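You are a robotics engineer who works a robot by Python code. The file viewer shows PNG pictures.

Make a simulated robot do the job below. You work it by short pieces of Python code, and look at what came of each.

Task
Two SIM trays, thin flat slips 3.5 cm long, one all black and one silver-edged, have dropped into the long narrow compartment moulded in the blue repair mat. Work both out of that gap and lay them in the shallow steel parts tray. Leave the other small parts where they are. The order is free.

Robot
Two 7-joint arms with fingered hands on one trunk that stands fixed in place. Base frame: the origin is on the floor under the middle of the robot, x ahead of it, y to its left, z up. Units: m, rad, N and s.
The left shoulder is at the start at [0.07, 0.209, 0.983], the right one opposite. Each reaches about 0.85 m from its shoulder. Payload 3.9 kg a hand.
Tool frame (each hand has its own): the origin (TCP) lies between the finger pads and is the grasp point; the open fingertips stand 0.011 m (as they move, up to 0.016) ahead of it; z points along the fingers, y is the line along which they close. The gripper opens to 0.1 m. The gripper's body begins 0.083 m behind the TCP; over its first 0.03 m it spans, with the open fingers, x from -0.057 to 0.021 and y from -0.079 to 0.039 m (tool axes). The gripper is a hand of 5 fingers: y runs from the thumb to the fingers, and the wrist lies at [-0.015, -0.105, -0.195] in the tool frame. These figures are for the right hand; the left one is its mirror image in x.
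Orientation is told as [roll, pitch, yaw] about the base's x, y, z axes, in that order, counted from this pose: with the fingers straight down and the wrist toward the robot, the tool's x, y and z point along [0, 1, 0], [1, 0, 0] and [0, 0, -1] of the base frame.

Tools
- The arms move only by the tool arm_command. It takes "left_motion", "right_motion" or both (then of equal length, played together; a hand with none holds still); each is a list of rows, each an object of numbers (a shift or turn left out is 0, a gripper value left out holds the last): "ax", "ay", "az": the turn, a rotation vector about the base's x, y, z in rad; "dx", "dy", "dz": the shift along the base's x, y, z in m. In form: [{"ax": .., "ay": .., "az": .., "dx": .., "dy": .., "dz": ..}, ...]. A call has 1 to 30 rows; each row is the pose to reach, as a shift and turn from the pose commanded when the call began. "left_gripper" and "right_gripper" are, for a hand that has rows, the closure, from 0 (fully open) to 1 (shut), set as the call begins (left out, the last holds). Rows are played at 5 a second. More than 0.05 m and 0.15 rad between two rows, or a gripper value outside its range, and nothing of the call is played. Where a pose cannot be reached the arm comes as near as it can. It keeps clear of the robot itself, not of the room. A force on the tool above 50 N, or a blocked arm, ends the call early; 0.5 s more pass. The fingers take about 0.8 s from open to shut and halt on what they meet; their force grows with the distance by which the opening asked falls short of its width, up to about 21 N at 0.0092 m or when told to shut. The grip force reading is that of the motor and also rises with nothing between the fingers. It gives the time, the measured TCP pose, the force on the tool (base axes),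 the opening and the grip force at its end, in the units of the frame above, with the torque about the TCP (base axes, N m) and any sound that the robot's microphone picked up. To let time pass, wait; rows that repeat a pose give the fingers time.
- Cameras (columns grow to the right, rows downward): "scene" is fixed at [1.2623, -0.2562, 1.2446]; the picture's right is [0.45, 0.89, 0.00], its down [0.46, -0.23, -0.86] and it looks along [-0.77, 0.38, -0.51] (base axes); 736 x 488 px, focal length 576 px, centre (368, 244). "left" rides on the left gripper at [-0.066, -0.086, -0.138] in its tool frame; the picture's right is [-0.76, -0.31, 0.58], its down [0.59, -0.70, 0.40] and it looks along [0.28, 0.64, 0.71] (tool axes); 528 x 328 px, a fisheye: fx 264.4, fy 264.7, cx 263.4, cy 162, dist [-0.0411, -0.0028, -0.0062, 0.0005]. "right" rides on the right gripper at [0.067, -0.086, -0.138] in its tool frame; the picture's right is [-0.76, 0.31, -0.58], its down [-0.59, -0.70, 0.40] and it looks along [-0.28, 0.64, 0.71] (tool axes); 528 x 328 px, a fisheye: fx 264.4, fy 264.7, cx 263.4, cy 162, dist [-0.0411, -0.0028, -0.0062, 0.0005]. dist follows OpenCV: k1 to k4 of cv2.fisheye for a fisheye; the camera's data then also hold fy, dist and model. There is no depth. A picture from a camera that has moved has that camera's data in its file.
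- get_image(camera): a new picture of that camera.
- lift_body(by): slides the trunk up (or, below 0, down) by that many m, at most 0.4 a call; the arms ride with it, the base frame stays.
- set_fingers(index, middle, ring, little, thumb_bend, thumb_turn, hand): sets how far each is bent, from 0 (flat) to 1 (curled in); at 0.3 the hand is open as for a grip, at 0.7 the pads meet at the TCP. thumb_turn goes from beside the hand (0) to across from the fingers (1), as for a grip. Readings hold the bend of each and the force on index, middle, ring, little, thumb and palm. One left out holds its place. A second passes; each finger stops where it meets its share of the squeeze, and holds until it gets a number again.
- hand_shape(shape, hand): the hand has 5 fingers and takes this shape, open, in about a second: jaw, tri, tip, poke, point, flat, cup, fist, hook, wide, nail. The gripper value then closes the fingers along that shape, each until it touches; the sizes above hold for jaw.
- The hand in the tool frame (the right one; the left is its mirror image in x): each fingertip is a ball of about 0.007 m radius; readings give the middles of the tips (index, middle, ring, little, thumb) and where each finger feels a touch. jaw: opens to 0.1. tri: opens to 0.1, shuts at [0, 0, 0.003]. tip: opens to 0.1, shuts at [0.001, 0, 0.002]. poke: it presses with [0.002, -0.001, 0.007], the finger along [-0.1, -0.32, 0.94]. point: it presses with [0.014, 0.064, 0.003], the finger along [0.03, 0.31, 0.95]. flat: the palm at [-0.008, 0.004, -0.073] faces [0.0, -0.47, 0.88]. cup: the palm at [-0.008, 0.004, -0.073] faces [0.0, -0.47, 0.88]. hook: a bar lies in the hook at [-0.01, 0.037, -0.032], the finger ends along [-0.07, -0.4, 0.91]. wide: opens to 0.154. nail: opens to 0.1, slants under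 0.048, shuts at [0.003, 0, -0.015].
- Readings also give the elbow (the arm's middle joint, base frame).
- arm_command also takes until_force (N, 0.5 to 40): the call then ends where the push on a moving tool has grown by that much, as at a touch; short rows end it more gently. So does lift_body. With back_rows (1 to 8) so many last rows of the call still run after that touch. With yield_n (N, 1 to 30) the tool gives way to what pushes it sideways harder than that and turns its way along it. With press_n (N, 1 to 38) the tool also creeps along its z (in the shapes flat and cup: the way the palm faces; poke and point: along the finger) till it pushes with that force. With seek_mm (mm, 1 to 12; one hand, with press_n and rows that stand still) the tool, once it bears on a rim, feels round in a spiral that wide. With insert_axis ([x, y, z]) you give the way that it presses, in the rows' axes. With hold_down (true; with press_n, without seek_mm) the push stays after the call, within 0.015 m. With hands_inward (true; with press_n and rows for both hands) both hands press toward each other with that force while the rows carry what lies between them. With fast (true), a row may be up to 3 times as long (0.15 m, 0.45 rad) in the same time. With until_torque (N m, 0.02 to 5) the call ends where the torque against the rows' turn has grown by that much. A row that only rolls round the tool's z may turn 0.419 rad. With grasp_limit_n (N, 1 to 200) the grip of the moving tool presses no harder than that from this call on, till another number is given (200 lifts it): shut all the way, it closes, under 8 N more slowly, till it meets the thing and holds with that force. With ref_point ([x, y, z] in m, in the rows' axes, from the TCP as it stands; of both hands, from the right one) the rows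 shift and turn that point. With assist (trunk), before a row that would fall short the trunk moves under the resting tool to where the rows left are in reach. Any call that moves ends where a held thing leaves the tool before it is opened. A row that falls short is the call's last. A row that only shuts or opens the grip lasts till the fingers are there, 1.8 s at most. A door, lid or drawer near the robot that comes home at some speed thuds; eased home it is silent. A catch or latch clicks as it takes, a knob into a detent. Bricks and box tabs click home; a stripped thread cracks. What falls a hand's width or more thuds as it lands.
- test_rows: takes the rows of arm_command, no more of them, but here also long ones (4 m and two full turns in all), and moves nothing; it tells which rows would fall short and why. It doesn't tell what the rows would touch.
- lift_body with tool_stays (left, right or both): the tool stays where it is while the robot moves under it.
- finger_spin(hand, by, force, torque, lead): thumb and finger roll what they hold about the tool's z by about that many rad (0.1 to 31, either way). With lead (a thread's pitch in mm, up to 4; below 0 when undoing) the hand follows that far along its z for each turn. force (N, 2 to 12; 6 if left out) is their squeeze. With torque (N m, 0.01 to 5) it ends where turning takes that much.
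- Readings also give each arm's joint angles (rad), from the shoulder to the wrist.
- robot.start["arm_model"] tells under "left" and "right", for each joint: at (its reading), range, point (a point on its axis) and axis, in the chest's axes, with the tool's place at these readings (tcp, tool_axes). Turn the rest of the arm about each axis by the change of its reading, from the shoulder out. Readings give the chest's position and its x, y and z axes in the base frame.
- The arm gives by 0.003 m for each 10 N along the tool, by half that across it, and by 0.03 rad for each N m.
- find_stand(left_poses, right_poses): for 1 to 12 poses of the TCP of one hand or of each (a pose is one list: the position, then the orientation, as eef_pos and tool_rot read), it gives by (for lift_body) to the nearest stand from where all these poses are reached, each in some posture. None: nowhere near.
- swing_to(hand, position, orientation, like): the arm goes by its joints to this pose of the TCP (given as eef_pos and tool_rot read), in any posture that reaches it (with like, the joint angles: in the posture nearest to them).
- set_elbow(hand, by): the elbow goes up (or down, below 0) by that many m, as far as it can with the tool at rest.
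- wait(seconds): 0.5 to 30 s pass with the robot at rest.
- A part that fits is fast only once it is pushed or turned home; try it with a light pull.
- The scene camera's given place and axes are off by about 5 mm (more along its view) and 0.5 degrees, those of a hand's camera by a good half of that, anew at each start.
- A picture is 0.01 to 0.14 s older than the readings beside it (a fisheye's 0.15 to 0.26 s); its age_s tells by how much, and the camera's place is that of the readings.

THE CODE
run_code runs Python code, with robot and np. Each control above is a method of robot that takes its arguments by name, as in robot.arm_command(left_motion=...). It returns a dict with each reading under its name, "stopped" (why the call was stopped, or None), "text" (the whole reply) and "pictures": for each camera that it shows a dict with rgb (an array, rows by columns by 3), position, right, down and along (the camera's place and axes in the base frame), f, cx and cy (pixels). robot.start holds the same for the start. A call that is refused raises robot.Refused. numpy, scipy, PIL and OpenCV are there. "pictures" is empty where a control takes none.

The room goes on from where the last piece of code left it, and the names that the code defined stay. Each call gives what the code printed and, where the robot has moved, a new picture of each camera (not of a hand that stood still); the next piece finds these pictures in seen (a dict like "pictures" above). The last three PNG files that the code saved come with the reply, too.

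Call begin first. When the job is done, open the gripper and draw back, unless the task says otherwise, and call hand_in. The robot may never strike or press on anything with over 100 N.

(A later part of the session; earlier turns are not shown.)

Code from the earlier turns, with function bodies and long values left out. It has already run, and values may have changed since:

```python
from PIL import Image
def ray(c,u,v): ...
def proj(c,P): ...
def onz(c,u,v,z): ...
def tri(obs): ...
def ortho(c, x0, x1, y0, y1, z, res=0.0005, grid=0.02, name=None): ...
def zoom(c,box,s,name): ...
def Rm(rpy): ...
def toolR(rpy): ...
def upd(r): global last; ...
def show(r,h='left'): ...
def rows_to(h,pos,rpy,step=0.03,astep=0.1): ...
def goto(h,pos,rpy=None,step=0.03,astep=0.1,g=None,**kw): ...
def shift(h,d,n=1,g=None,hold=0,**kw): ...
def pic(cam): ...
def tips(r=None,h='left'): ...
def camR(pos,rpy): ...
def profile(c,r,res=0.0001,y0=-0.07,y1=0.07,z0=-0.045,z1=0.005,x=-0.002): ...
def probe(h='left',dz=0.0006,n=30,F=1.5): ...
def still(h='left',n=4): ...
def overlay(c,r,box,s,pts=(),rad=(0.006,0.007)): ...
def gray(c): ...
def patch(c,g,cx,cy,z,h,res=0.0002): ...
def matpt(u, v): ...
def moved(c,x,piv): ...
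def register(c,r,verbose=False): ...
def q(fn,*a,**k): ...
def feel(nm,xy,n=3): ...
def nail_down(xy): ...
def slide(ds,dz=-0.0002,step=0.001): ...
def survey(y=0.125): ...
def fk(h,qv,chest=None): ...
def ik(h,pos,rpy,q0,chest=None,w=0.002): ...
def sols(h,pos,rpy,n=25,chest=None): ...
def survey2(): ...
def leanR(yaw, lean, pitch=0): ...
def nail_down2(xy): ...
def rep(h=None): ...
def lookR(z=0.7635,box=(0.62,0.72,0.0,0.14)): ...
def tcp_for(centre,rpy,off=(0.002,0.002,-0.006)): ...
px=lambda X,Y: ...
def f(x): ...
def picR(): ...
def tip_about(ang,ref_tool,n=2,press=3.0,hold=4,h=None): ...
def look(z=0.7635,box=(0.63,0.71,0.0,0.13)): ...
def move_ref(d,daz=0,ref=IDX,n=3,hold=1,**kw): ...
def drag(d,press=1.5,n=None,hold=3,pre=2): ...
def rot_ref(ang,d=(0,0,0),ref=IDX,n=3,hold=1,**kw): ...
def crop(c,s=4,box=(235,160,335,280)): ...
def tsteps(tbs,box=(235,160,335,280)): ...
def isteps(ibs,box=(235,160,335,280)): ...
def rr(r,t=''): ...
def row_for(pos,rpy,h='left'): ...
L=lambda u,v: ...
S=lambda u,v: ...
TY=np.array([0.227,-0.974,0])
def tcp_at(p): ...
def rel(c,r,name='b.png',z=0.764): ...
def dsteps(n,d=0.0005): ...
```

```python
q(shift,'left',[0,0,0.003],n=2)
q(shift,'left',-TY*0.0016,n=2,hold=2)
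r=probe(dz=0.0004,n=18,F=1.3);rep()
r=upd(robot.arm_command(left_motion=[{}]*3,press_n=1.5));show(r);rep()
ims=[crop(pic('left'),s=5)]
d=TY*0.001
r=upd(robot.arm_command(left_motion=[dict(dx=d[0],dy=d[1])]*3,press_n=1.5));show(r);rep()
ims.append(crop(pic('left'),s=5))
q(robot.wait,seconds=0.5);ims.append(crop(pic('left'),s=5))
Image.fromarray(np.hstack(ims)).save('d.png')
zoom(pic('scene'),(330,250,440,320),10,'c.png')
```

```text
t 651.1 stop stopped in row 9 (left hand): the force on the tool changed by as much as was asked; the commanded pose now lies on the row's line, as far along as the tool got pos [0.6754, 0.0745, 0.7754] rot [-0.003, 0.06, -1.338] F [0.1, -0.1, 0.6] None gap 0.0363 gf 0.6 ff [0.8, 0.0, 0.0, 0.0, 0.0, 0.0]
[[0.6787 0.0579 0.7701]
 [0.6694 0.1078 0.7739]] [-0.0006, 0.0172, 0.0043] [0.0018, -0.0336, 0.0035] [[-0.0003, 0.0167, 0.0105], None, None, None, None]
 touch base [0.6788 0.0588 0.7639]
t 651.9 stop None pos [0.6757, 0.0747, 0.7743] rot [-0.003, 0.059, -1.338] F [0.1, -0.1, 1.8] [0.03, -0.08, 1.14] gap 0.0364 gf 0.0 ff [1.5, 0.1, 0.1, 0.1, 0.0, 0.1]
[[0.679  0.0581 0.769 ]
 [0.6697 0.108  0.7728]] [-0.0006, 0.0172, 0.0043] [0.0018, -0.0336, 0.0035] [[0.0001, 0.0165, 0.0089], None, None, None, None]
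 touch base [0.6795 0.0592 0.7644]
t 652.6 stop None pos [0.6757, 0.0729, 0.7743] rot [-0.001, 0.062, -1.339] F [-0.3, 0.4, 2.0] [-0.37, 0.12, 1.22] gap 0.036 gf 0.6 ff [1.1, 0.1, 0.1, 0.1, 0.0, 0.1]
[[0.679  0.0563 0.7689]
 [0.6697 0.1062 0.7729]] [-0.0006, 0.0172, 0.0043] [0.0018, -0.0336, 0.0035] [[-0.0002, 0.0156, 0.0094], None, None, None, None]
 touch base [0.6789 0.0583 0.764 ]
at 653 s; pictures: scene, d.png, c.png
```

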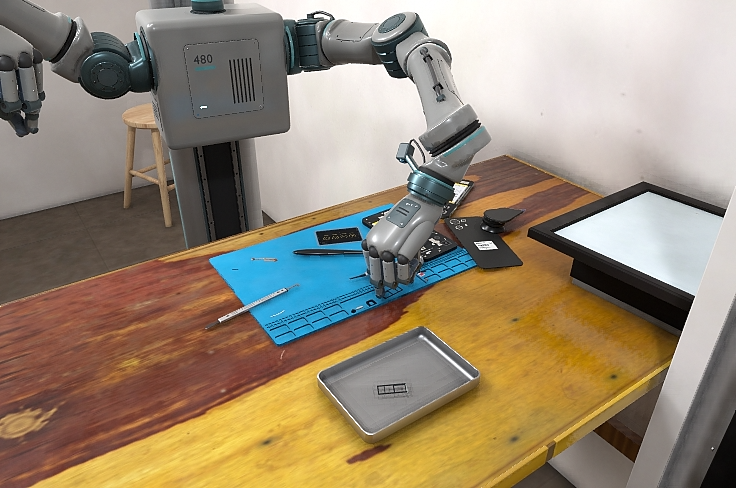

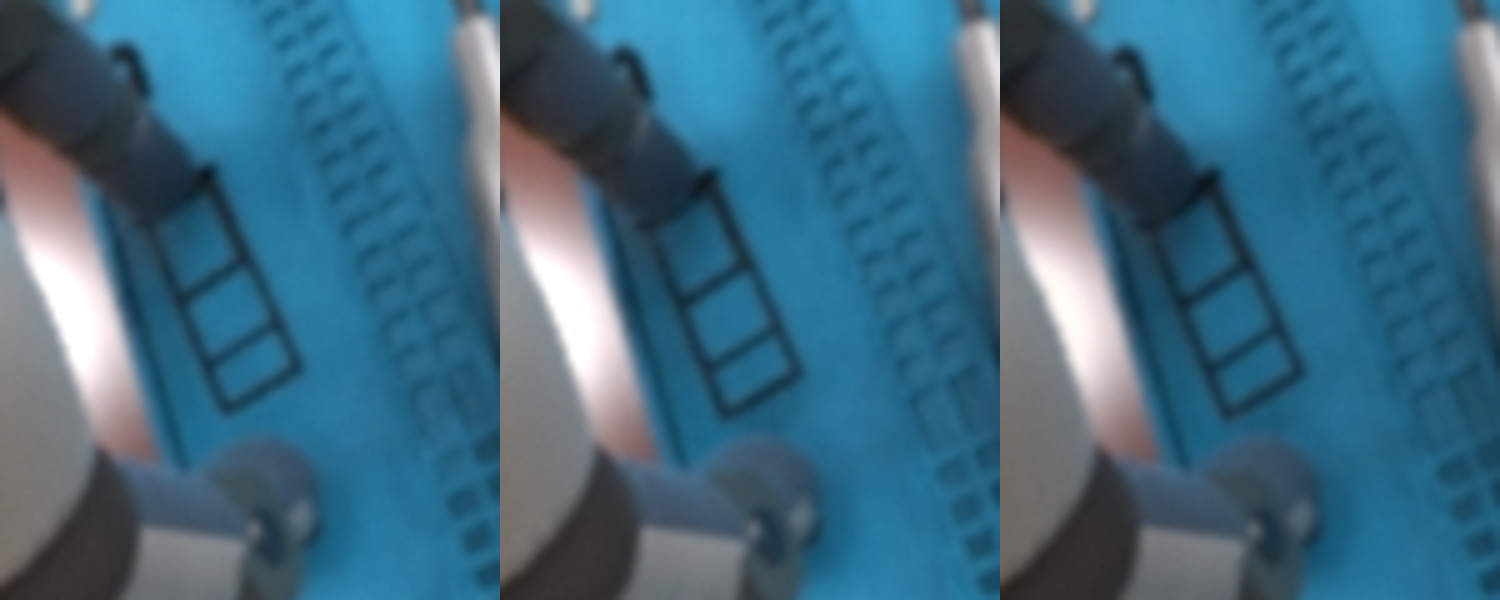

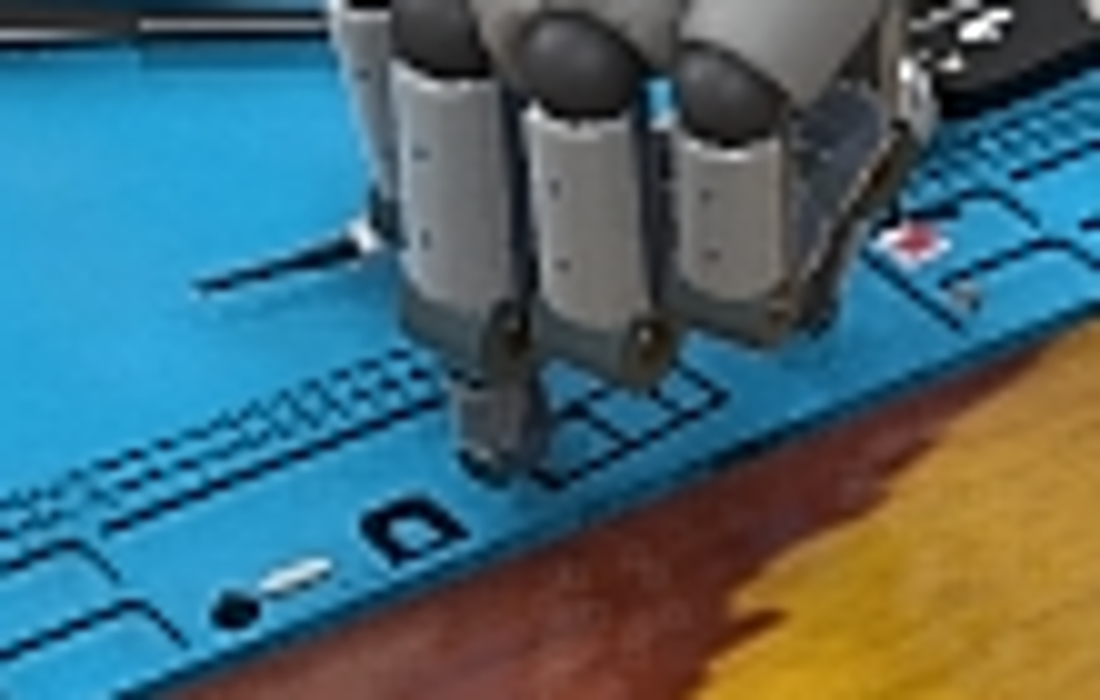

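```python
q(shift,'left',[0,0,0.003],n=2)
q(shift,'left',-TY*0.002,n=2,hold=2)
r0=still('left',8)
r=probe(dz=0.0004,n=18,F=1.3);rep()
r=upd(robot.arm_command(left_motion=[{}]*6,press_n=3));show(r);rep()
ims=[crop(pic('left'),s=4)]
for i in range(4):
    drag(0.0005,press=3,pre=0,hold=6)
    ims.append(crop(pic('left'),s=4))
Image.fromarray(np.hstack(ims)).save('d.png')
zoom(pic('scene'),(330,250,440,320),10,'c.png')
```

```text
t 656.4 stop None pos [0.6751, 0.0746, 0.7771] rot [-0.001, 0.062, -1.339] F [-0.3, 0.1, 0.3] [-0.08, -0.13, -0.03] gap 0.0363 gf 0.1 ff [0.0, 0.0, 0.0, 0.0, 0.0, 0.0]
t 658.7 stop stopped in row 9 (left hand): the force on the tool changed by as much as was asked; the commanded pose now lies on the row's line, as far along as the tool got pos [0.6765, 0.0754, 0.7757] rot [-0.001, 0.062, -1.339] F [-0.4, 0.4, 1.0] None gap 0.0359 gf 0.8 ff [1.0, 0.0, 0.1, 0.2, 0.0, 0.0]
[[0.6798 0.0588 0.7703]
 [0.6705 0.1087 0.7743]] [-0.0006, 0.0172, 0.0043] [0.0018, -0.0336, 0.0035] [[-0.0005, 0.017, 0.0099], None, None, None, None]
 touch base [0.6798 0.0594 0.7648]
t 660.1 stop None pos [0.6755, 0.0753, 0.7738] rot [0.0, 0.061, -1.337] F [0.7, -0.1, 2.5] [0.02, 0.1, 2.3] gap 0.0357 gf 1.1 ff [2.9, 0.1, 0.0, 0.0, 0.0, 0.1]
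[[0.6794 0.0585 0.7701]
 [0.6694 0.1085 0.7724]] [-0.0001, 0.0174, 0.0026] [0.0018, -0.0336, 0.0035] [[-0.0003, 0.0162, 0.0087], None, None, None, None]
 touch base [0.6788 0.06   0.7641]
t 662.1 stop None pos [0.6755, 0.0752, 0.7737] rot [-0.001, 0.058, -1.338] F [0.0, -0.5, 2.9] [-0.25, -0.09, 2.67] gap 0.0356 gf 1.8 ff [3.5, 0.1, 0.0, 0.0, 0.0, 0.0]
[[0.6794 0.0584 0.7701]
 [0.6695 0.1085 0.7722]] [-0.0001, 0.0174, 0.0026] [0.0018, -0.0336, 0.0035] [[-0.0001, 0.0172, 0.0092], None, None, None, None]
 touch base [0.6792 0.059  0.7635]
t 664.1 stop None pos [0.6753, 0.0748, 0.7738] rot [-0.001, 0.058, -1.339] F [0.1, 0.1, 2.0] [0.18, 0.14, 2.87] gap 0.0357 gf 1.1 ff [2.6, 0.1, 0.1, 0.0, 0.1, 0.0]
[[0.6788 0.0594 0.77  ]
 [0.6693 0.1081 0.7723]] [-0.0001, 0.016, 0.0029] [0.0018, -0.0336, 0.0035] [[0.0003, 0.0165, 0.0092], None, None, None, None]
 touch base [0.6792 0.0594 0.7637]
t 666.1 stop None pos [0.6744, 0.0735, 0.7737] rot [0.001, 0.058, -1.339] F [0.3, -0.1, 3.2] [0.11, -0.12, 3.22] gap 0.0353 gf 1.8 ff [3.7, 0.0, 0.1, 0.1, 0.0, 0.0]
[[0.6779 0.0581 0.7699]
 [0.6684 0.1068 0.7722]] [-0.0001, 0.016, 0.0029] [0.0018, -0.0336, 0.0035] [[-0.0007, 0.0168, 0.0085], None, None, None, None]
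 touch base [0.6775 0.0575 0.7642]
t 668.1 stop None pos [0.6746, 0.0731, 0.7737] rot [-0.001, 0.058, -1.339] F [0.8, 0.0, 2.6] [0.41, 0.02, 2.89] gap 0.0353 gf 1.3 ff [2.5, 0.1, 0.0, 0.0, 0.0, 0.1]
[[0.6781 0.0577 0.7699]
 [0.6686 0.1064 0.7722]] [-0.0001, 0.016, 0.0029] [0.0018, -0.0336, 0.0035] [[-0.0009, 0.0174, 0.0088], None, None, None, None]
 touch base [0.6776 0.0565 0.7639]
at 668 s; pictures: scene, d.png, c.png
```

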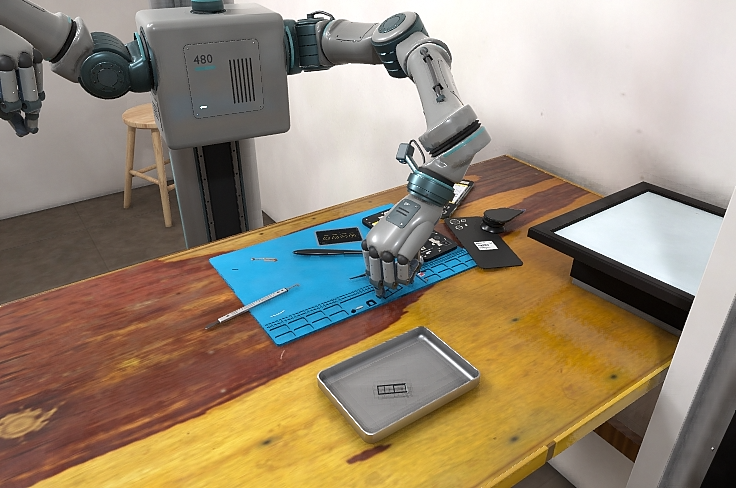

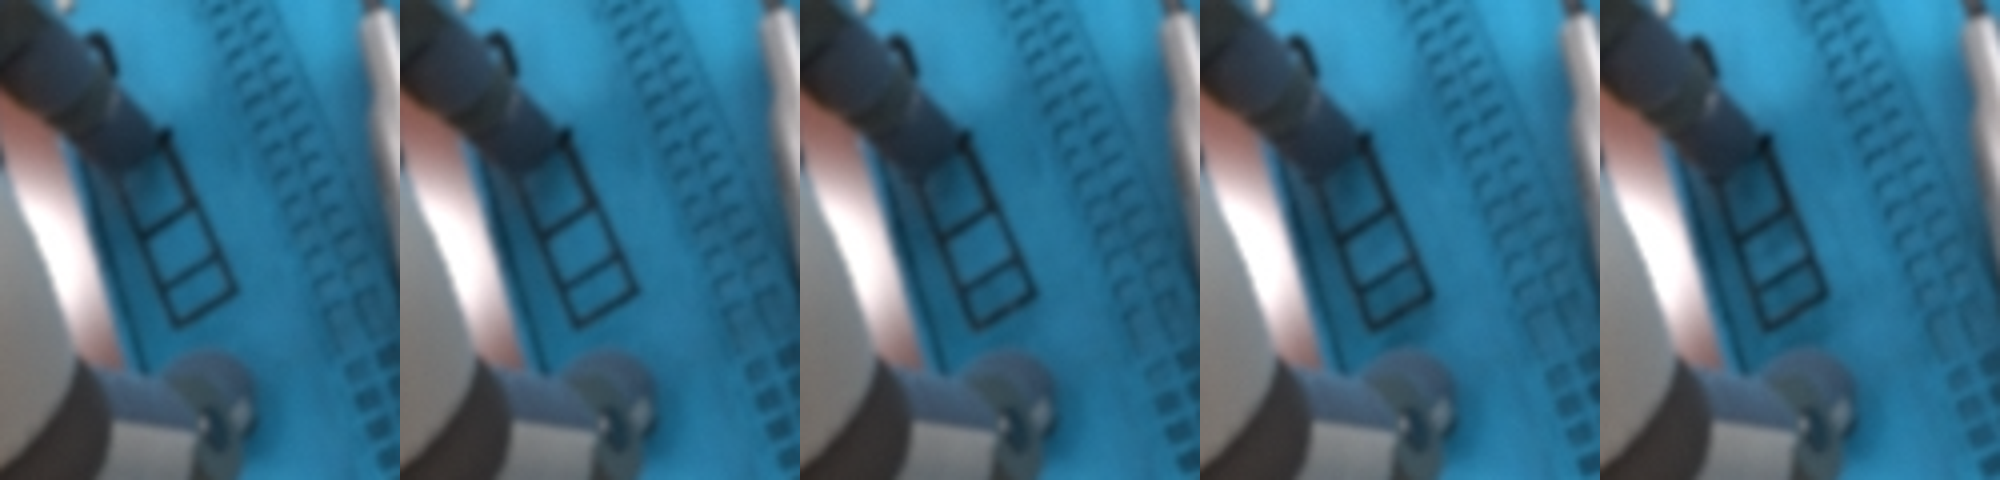

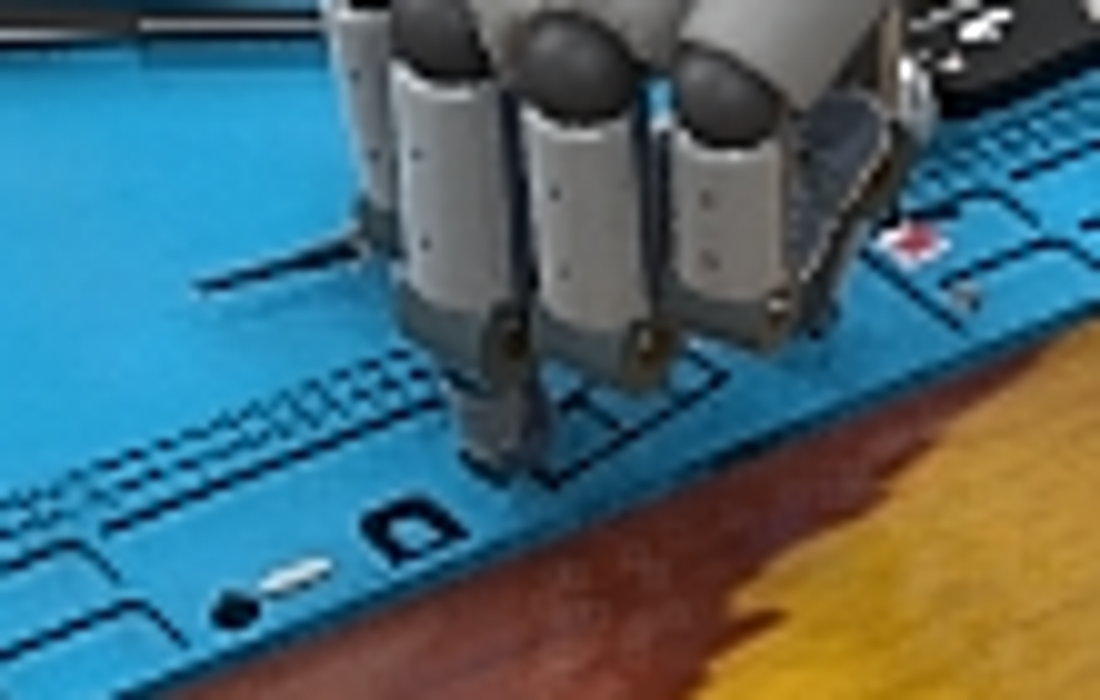

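```python
def dsteps(n,d=0.0005,press=3,hold=3):
    ims=[]
    for i in range(n):
        drag(d,pre=0,press=press,hold=hold)
        ims.append(crop(pic('left'),s=5))
    Image.fromarray(np.hstack(ims)).save('d.png')
    zoom(pic('scene'),(330,250,440,320),10,'c.png')
dsteps(2)
```

```text
t 669.5 stop None pos [0.6759, 0.0722, 0.7732] rot [-0.001, 0.058, -1.339] F [0.4, 0.2, 2.6] [0.07, 0.29, 3.05] gap 0.0349 gf 0.8 ff [2.6, 0.0, 0.1, 0.0, 0.0, 0.0]
[[0.6783 0.0562 0.7699]
 [0.6699 0.1055 0.7717]] [-0.0013, 0.0163, 0.0024] [0.0018, -0.0336, 0.0035] [[-0.0011, 0.0173, 0.0085], None, None, None, None]
 touch base [0.6787 0.0556 0.7637]
t 670.9 stop None pos [0.6759, 0.0723, 0.7732] rot [-0.001, 0.058, -1.339] F [0.0, 0.8, 2.3] [0.4, -0.14, 2.27] gap 0.0351 gf 1.8 ff [2.7, 0.1, 0.0, 0.1, 0.1, 0.0]
[[0.6783 0.0563 0.7699]
 [0.6699 0.1056 0.7717]] [-0.0013, 0.0163, 0.0024] [0.0018, -0.0336, 0.0035] [[-0.0013, 0.0174, 0.0085], None, None, None, None]
 touch base [0.6785 0.0556 0.7637]
at 671 s; pictures: scene, d.png, c.png
```

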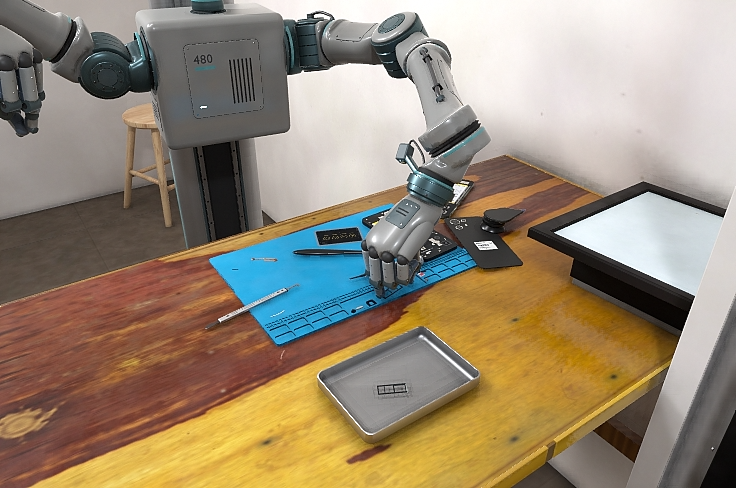

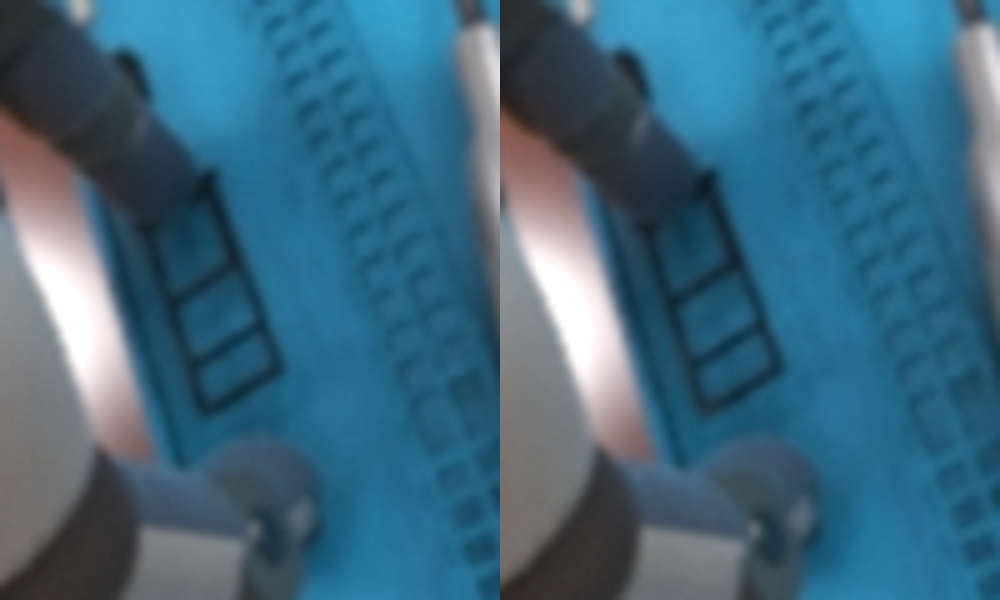

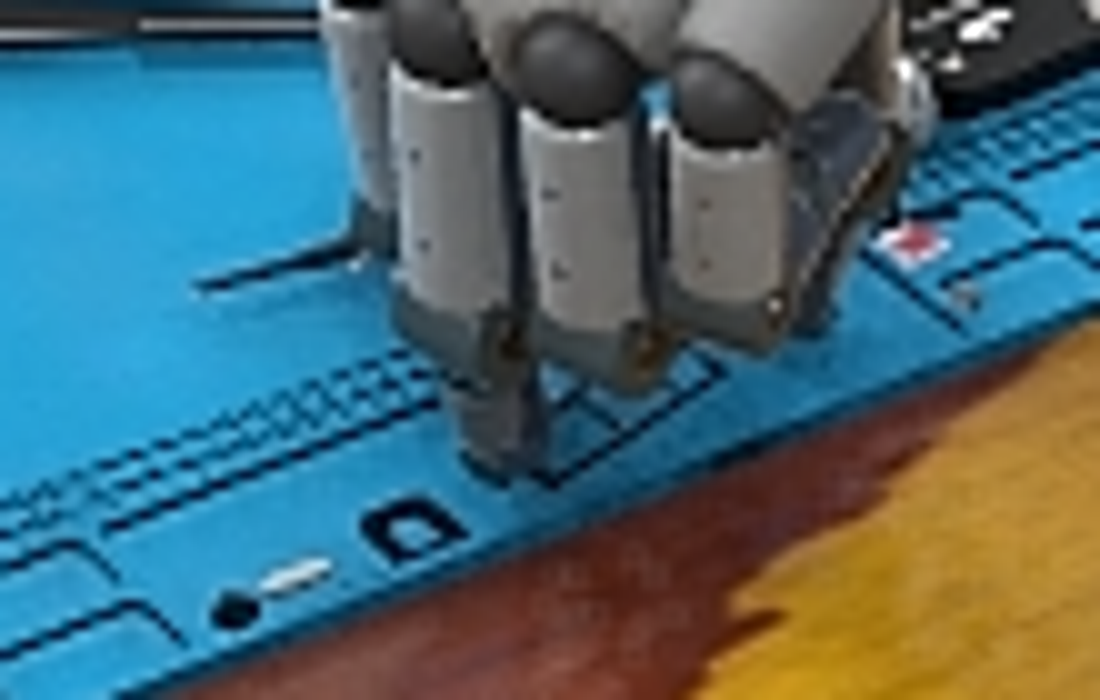

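```python
dsteps(2,press=2)
```

```text
t 672.4 stop None pos [0.6764, 0.0719, 0.7737] rot [-0.001, 0.058, -1.339] F [-0.1, -0.1, 1.5] [0.38, 0.25, 1.85] gap 0.0348 gf 1.5 ff [2.1, 0.0, 0.0, 0.0, 0.0, 0.0]
[[0.6788 0.0559 0.7704]
 [0.6704 0.1052 0.7722]] [-0.0013, 0.0163, 0.0024] [0.0018, -0.0336, 0.0035] [[-0.0018, 0.0171, 0.0101], None, None, None, None]
 touch base [0.6784 0.0554 0.7626]
t 673.8 stop None pos [0.6764, 0.072, 0.7737] rot [-0.001, 0.058, -1.339] F [0.7, -0.4, 1.6] [0.57, -0.06, 2.14] gap 0.0351 gf 1.4 ff [2.1, 0.1, 0.0, 0.0, 0.0, 0.1]
[[0.6788 0.056  0.7704]
 [0.6704 0.1053 0.7722]] [-0.0013, 0.0163, 0.0024] [0.0018, -0.0336, 0.0035] [[-0.002, 0.017, 0.0105], None, None, None, None]
 touch base [0.6782 0.0556 0.7622]
at 674 s; pictures: scene, d.png, c.png
```

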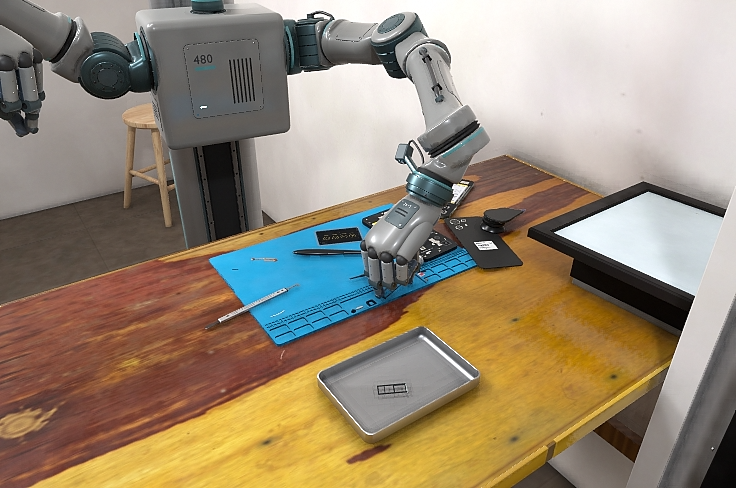

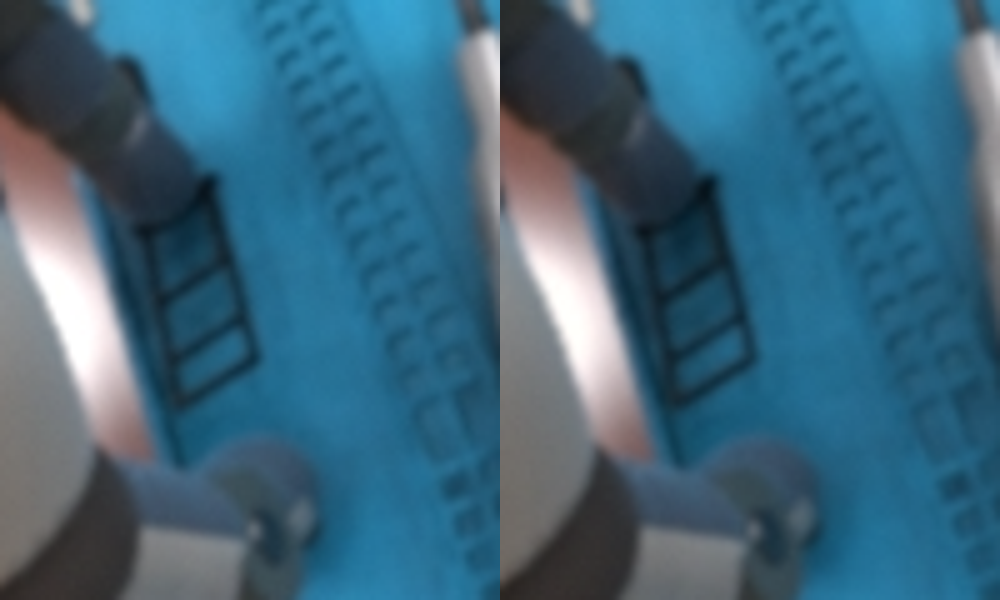

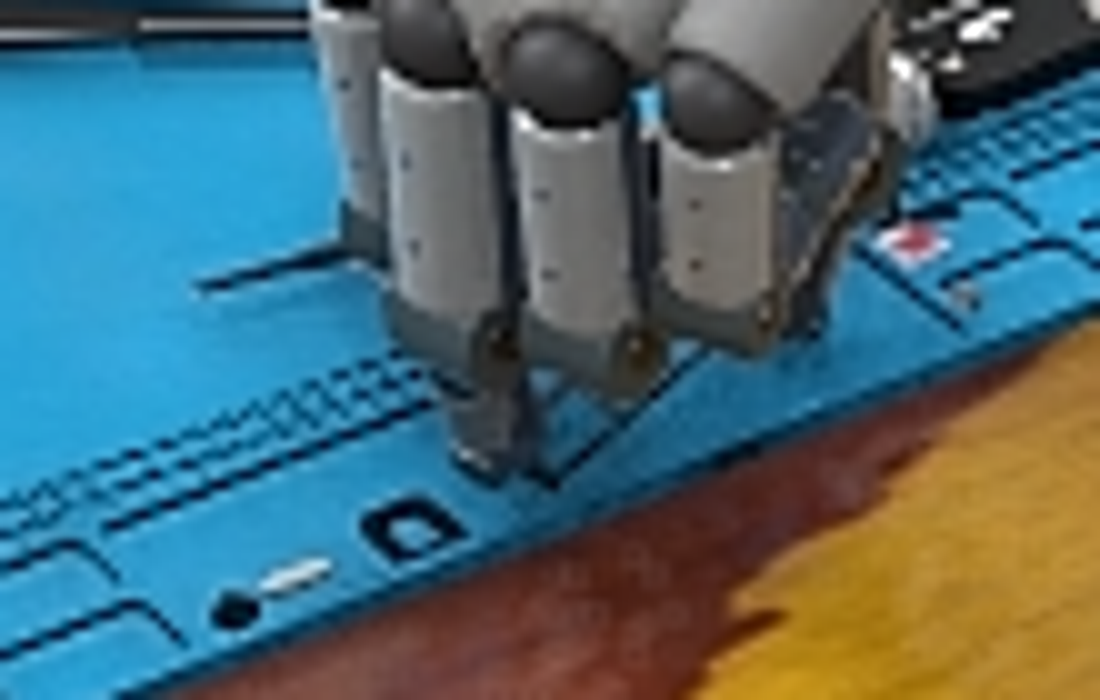

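```python
dsteps(1,d=0.0004,press=2)
```

```text
t 675.0 stop None pos [0.6769, 0.0715, 0.7737] rot [-0.001, 0.058, -1.339] F [0.5, -0.3, 2.7] [0.14, -0.14, 2.07] gap 0.0351 gf 1.2 ff [2.1, 0.0, 0.1, 0.0, 0.0, 0.0]
[[0.6793 0.0555 0.7704]
 [0.6709 0.1048 0.7722]] [-0.0013, 0.0163, 0.0024] [0.0018, -0.0336, 0.0035] [[-0.0015, 0.0166, 0.0105], None, None, None, None]
 touch base [0.6791 0.0556 0.7623]
at 675 s; pictures: scene, d.png, c.png
```

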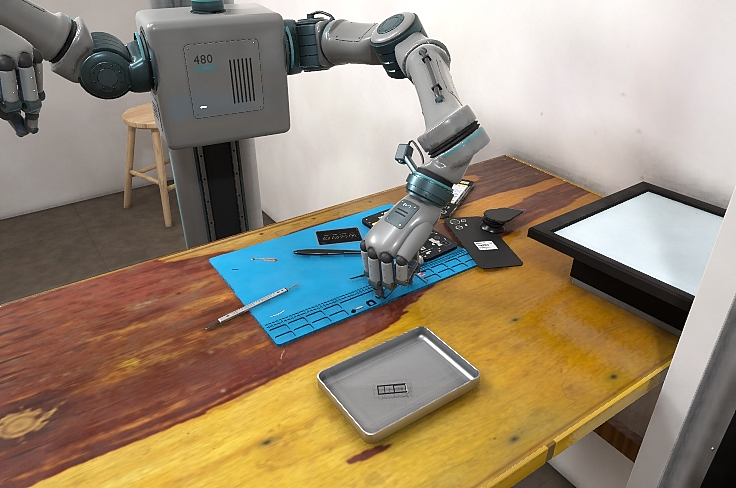

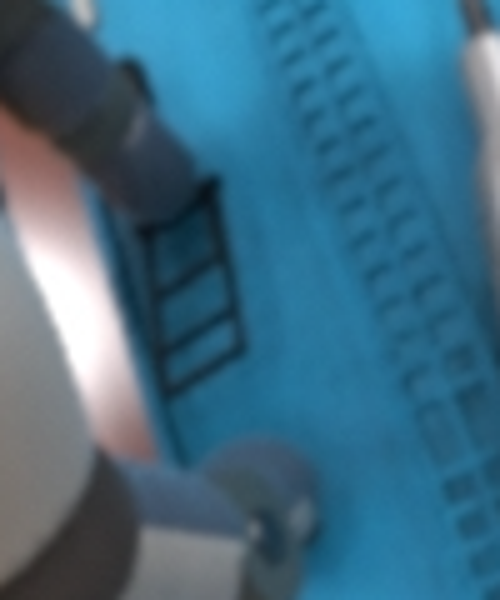

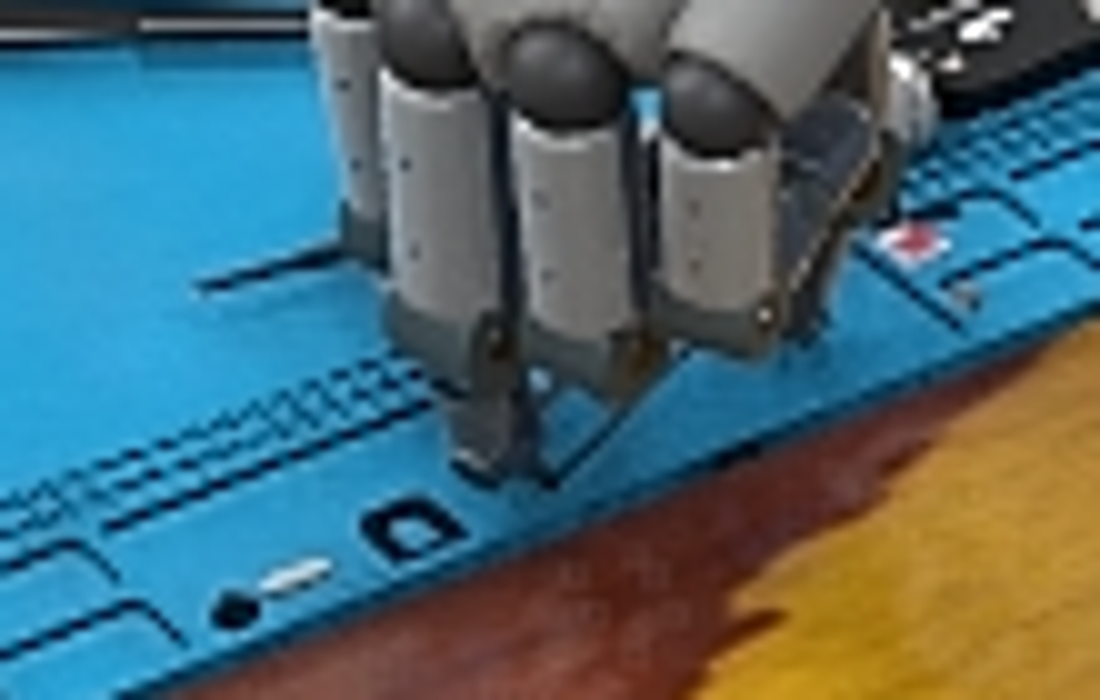

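```python
tsteps([0.54,0.575,0.595,0.615])
```

```text
t 675.9 stop None pos [0.6769, 0.0715, 0.7737] rot [-0.001, 0.058, -1.339] F [-0.7, -0.6, 2.0] [0.21, 0.06, 2.13] gap 0.0285 gf 0.8 ff [2.1, 0.0, 0.0, 0.0, 0.0, 0.1]
[[0.6793 0.0555 0.7704]
 [0.6713 0.0992 0.7723]] [-0.0013, 0.0163, 0.0024] [0.0009, -0.0281, 0.003] [[-0.0021, 0.0168, 0.0099], None, None, None, None]
 touch base [0.6786 0.0553 0.7628]
t 677.3 stop None pos [0.6769, 0.0715, 0.7737] rot [-0.001, 0.058, -1.339] F [-0.3, 0.6, 2.8] [0.21, 0.17, 2.38] gap 0.0255 gf 1.2 ff [2.2, 0.1, 0.1, 0.0, 0.1, 0.0]
[[0.6793 0.0555 0.7704]
 [0.6721 0.0958 0.7719]] [-0.0013, 0.0163, 0.0024] [0.0009, -0.0246, 0.0032] [[-0.0024, 0.0173, 0.0093], None, None, None, None]
 touch base [0.6784 0.0547 0.7634]
t 678.7 stop None pos [0.6769, 0.0715, 0.7737] rot [-0.001, 0.058, -1.339] F [-0.6, 0.6, 1.3] [0.08, 0.02, 2.38] gap 0.0226 gf 1.1 ff [2.1, 0.0, 0.0, 0.1, 0.1, 0.0]
[[0.6793 0.0555 0.7704]
 [0.6716 0.0931 0.7717]] [-0.0013, 0.0163, 0.0024] [-0.0002, -0.0221, 0.0033] [[-0.002, 0.0175, 0.0089], None, None, None, None]
 touch base [0.6788 0.0545 0.7638]
t 680.1 stop None pos [0.6769, 0.0715, 0.7737] rot [-0.001, 0.058, -1.339] F [0.0, -0.3, 1.8] [0.19, -0.08, 2.05] gap 0.0204 gf 1.2 ff [2.2, 0.0, 0.1, 0.0, 0.0, 0.1]
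[[0.6793 0.0555 0.7704]
 [0.6726 0.0903 0.7719]] [-0.0013, 0.0163, 0.0024] [0.0001, -0.0192, 0.0029] [[-0.0015, 0.0164, 0.0089], None, None, None, None]
 touch base [0.6791 0.0557 0.7639]
at 681 s; pictures: scene, left, d.png, c.png
```

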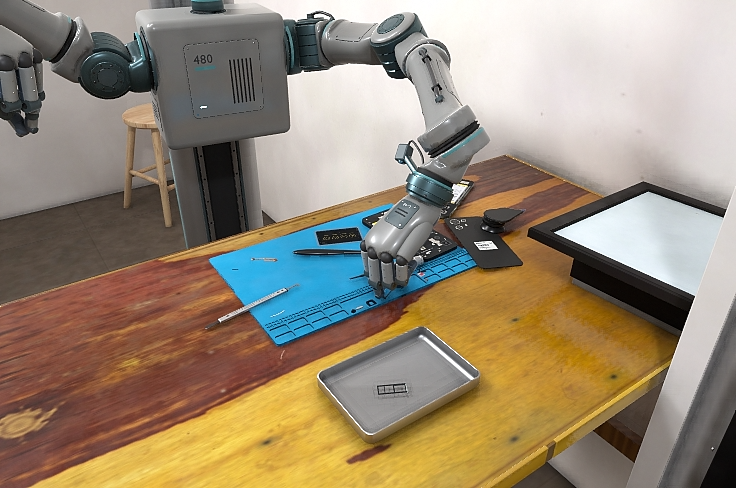

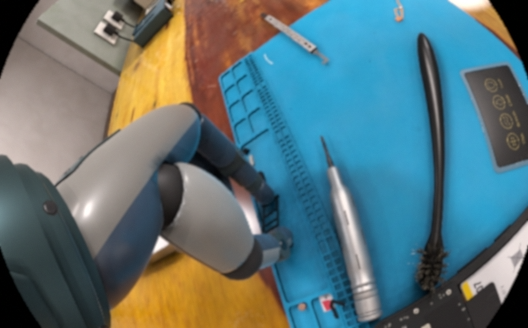

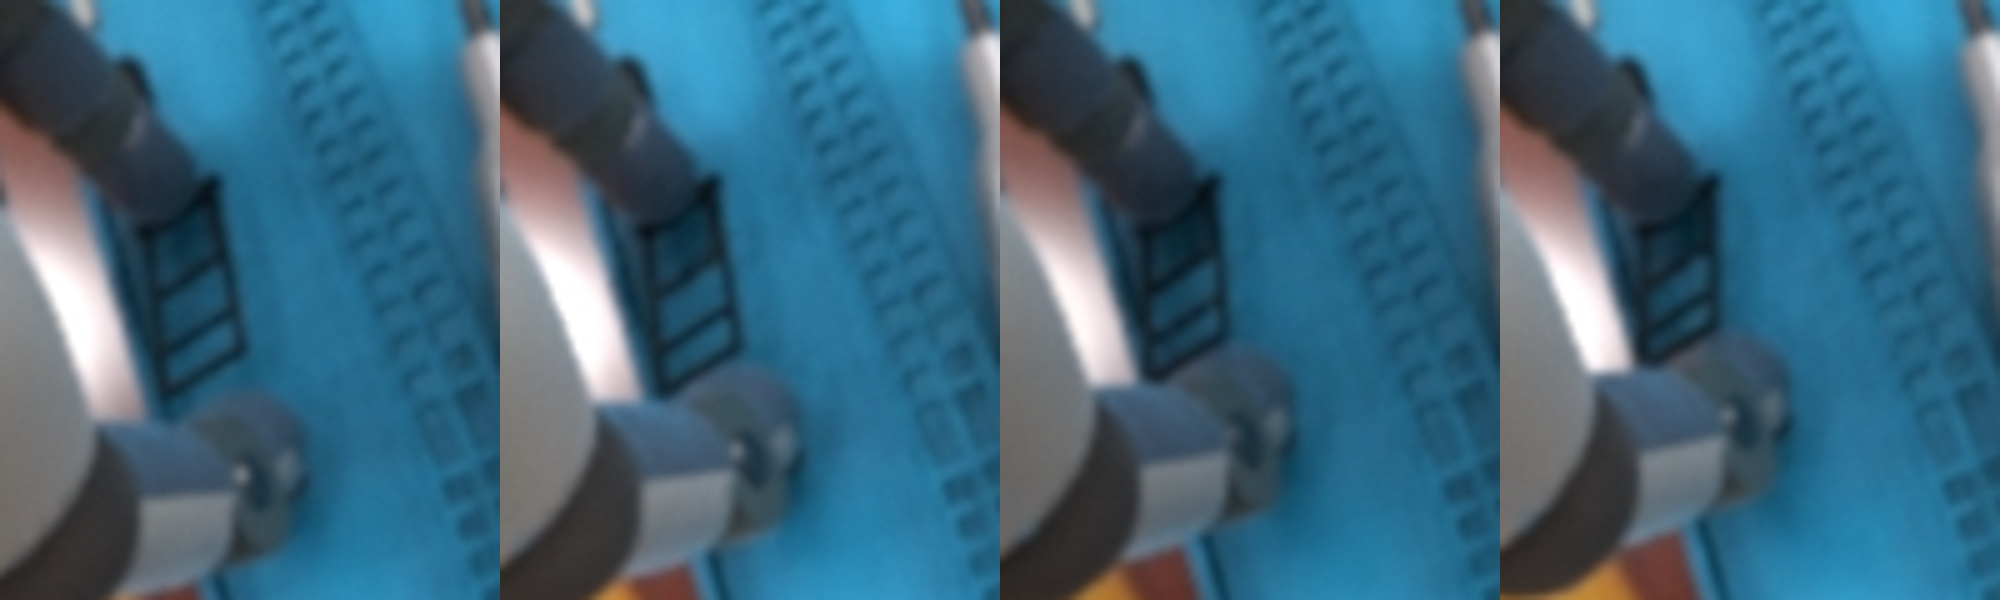

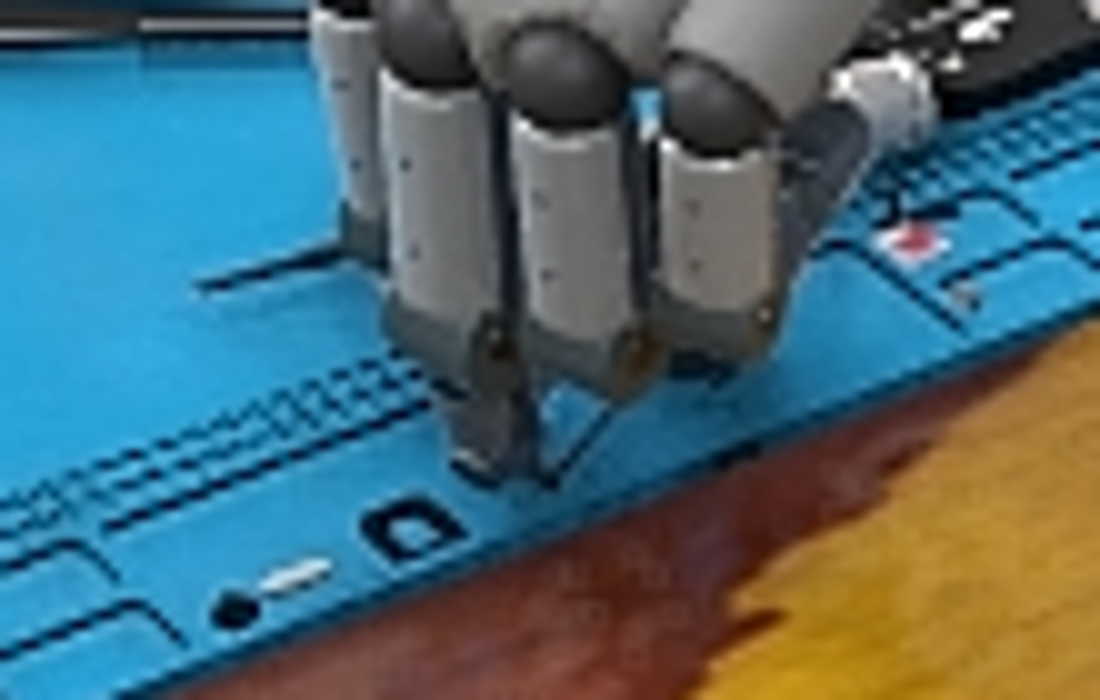

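```python
tsteps([0.635,0.655,0.675])
```

```text
t 681.5 stop None pos [0.6769, 0.0715, 0.7737] rot [-0.001, 0.058, -1.339] F [0.8, -0.2, 2.8] [0.2, -0.13, 2.27] gap 0.0179 gf 1.5 ff [2.4, 0.1, 0.0, 0.0, 0.1, 0.0]
[[0.6793 0.0555 0.7704]
 [0.6726 0.0879 0.7718]] [-0.0013, 0.0163, 0.0024] [-0.0004, -0.0168, 0.0029] [[-0.0017, 0.0157, 0.009], None, None, None, None]
 touch base [0.6787 0.0564 0.7638]
t 682.9 stop None pos [0.6769, 0.0715, 0.7737] rot [-0.001, 0.058, -1.339] F [0.4, 0.5, 2.1] [0.12, -0.12, 2.04] gap 0.0157 gf 1.4 ff [2.4, 0.0, 0.0, 0.1, 0.0, 0.0]
[[0.6793 0.0555 0.7704]
 [0.6718 0.0857 0.7717]] [-0.0013, 0.0163, 0.0024] [-0.0017, -0.0148, 0.0029] [[-0.0017, 0.0168, 0.0091], None, None, None, None]
 touch base [0.679  0.0553 0.7636]
t 684.3 stop None pos [0.6768, 0.0714, 0.7737] rot [-0.001, 0.058, -1.339] F [-0.1, -0.6, 2.4] [0.27, -0.36, 2.2] gap 0.0134 gf 1.1 ff [2.5, 0.0, 0.1, 0.0, 0.1, 0.1]
[[0.6792 0.0554 0.7704]
 [0.6736 0.0829 0.7718]] [-0.0013, 0.0163, 0.0024] [-0.0005, -0.0118, 0.0026] [[-0.0015, 0.0165, 0.0087], None, None, None, None]
 touch base [0.679  0.0555 0.7641]
at 685 s; pictures: scene, left, d.png, c.png
```

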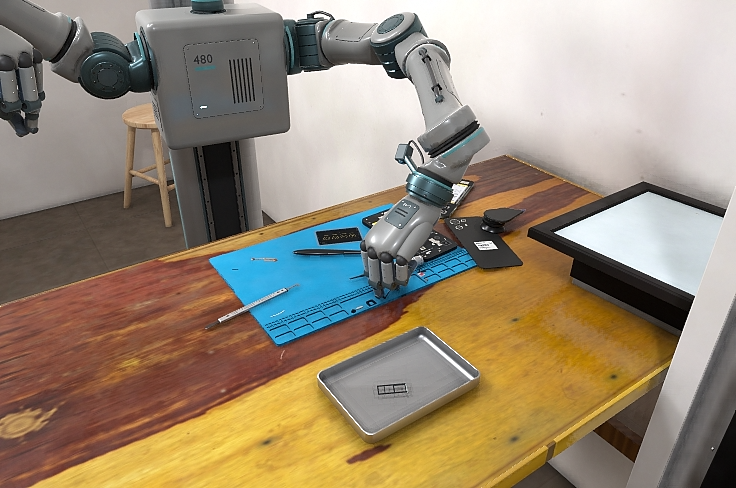

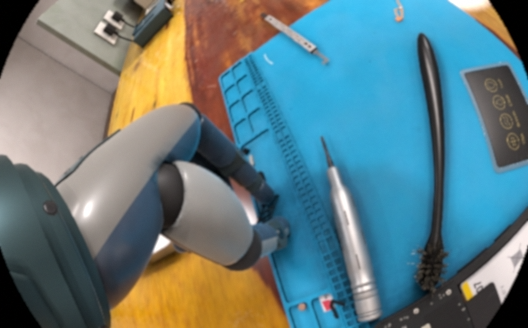

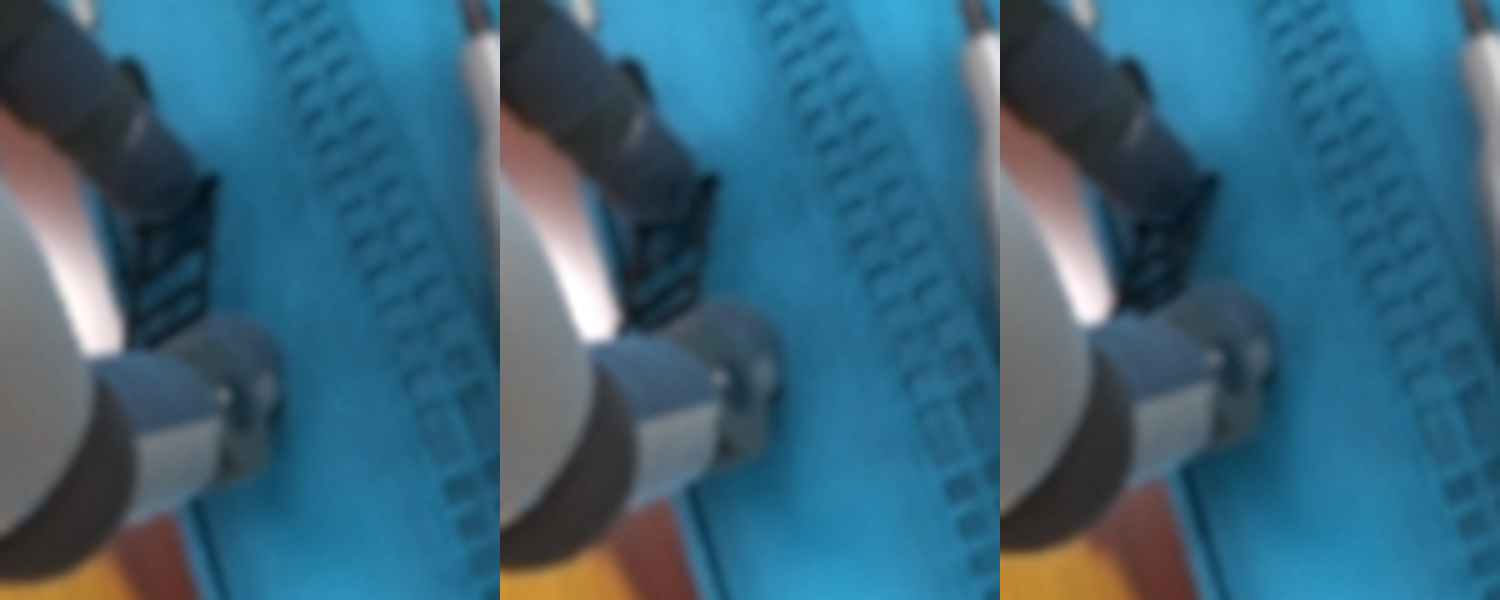

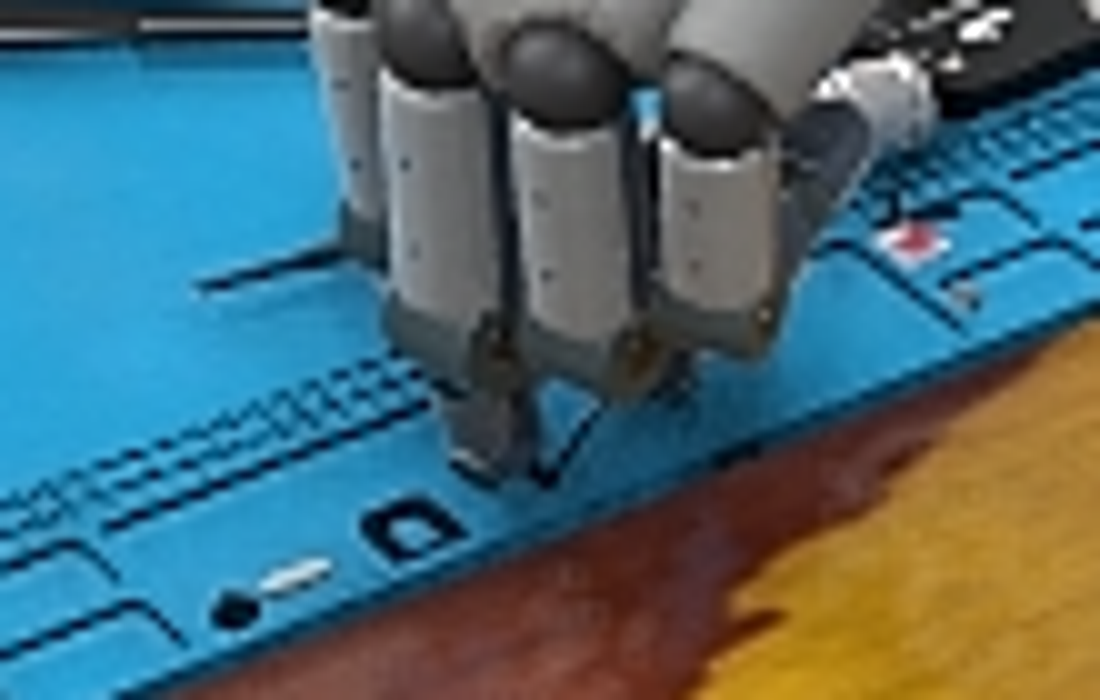

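```python
r=upd(robot.set_fingers(thumb_bend=0.69,hand='left'));show(r);rep()
r=shift('left',[0,0,0.001],n=3,hold=3);rep()
if r['left_finger forces'][0]>0.4:
    r=shift('left',[0,0,0.0007],n=2,hold=3);rep()
q(robot.wait,seconds=0.5)
c=look(box=(0.64,0.71,0.02,0.13))
```

```text
t 685.9 stop None pos [0.6768, 0.0714, 0.7738] rot [-0.001, 0.058, -1.339] F [0.7, -1.1, 1.8] [0.21, -0.15, 2.61] gap 0.0108 gf 1.0 ff [2.4, 0.1, 0.1, 0.0, 0.0, 0.1]
[[0.6792 0.0554 0.7705]
 [0.673  0.0813 0.7711]] [-0.0013, 0.0163, 0.0024] [-0.0014, -0.0103, 0.0033] [[-0.0016, 0.0158, 0.0097], None, None, None, None]
 touch base [0.6787 0.0562 0.7632]
t 687.2 stop None pos [0.6762, 0.0703, 0.7745] rot [-0.003, 0.06, -1.34] F [0.1, -0.5, 0.1] [0.15, -0.28, 0.63] gap 0.0112 gf 0.9 ff [0.7, 0.1, 0.0, 0.1, 0.0, 0.0]
[[0.6788 0.054  0.7706]
 [0.6724 0.0802 0.7718]] [-0.0012, 0.0167, 0.0029] [-0.0014, -0.0103, 0.0033] [[-0.0001, 0.014, 0.0082], None, None, None, None]
 touch base [0.6792 0.0571 0.7655]
t 688.3 stop None pos [0.6756, 0.0702, 0.7755] rot [-0.003, 0.06, -1.34] F [0.1, 0.7, 0.1] [-0.06, 0.27, 0.07] gap 0.0112 gf 0.1 ff [0.0, 0.0, 0.0, 0.0, 0.0, 0.0]
[[0.6782 0.0539 0.7716]
 [0.6718 0.0801 0.7728]] [-0.0012, 0.0167, 0.0029] [-0.0014, -0.0103, 0.0033] None
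at 689 s; pictures: scene, a.png, b.png, c.png
```

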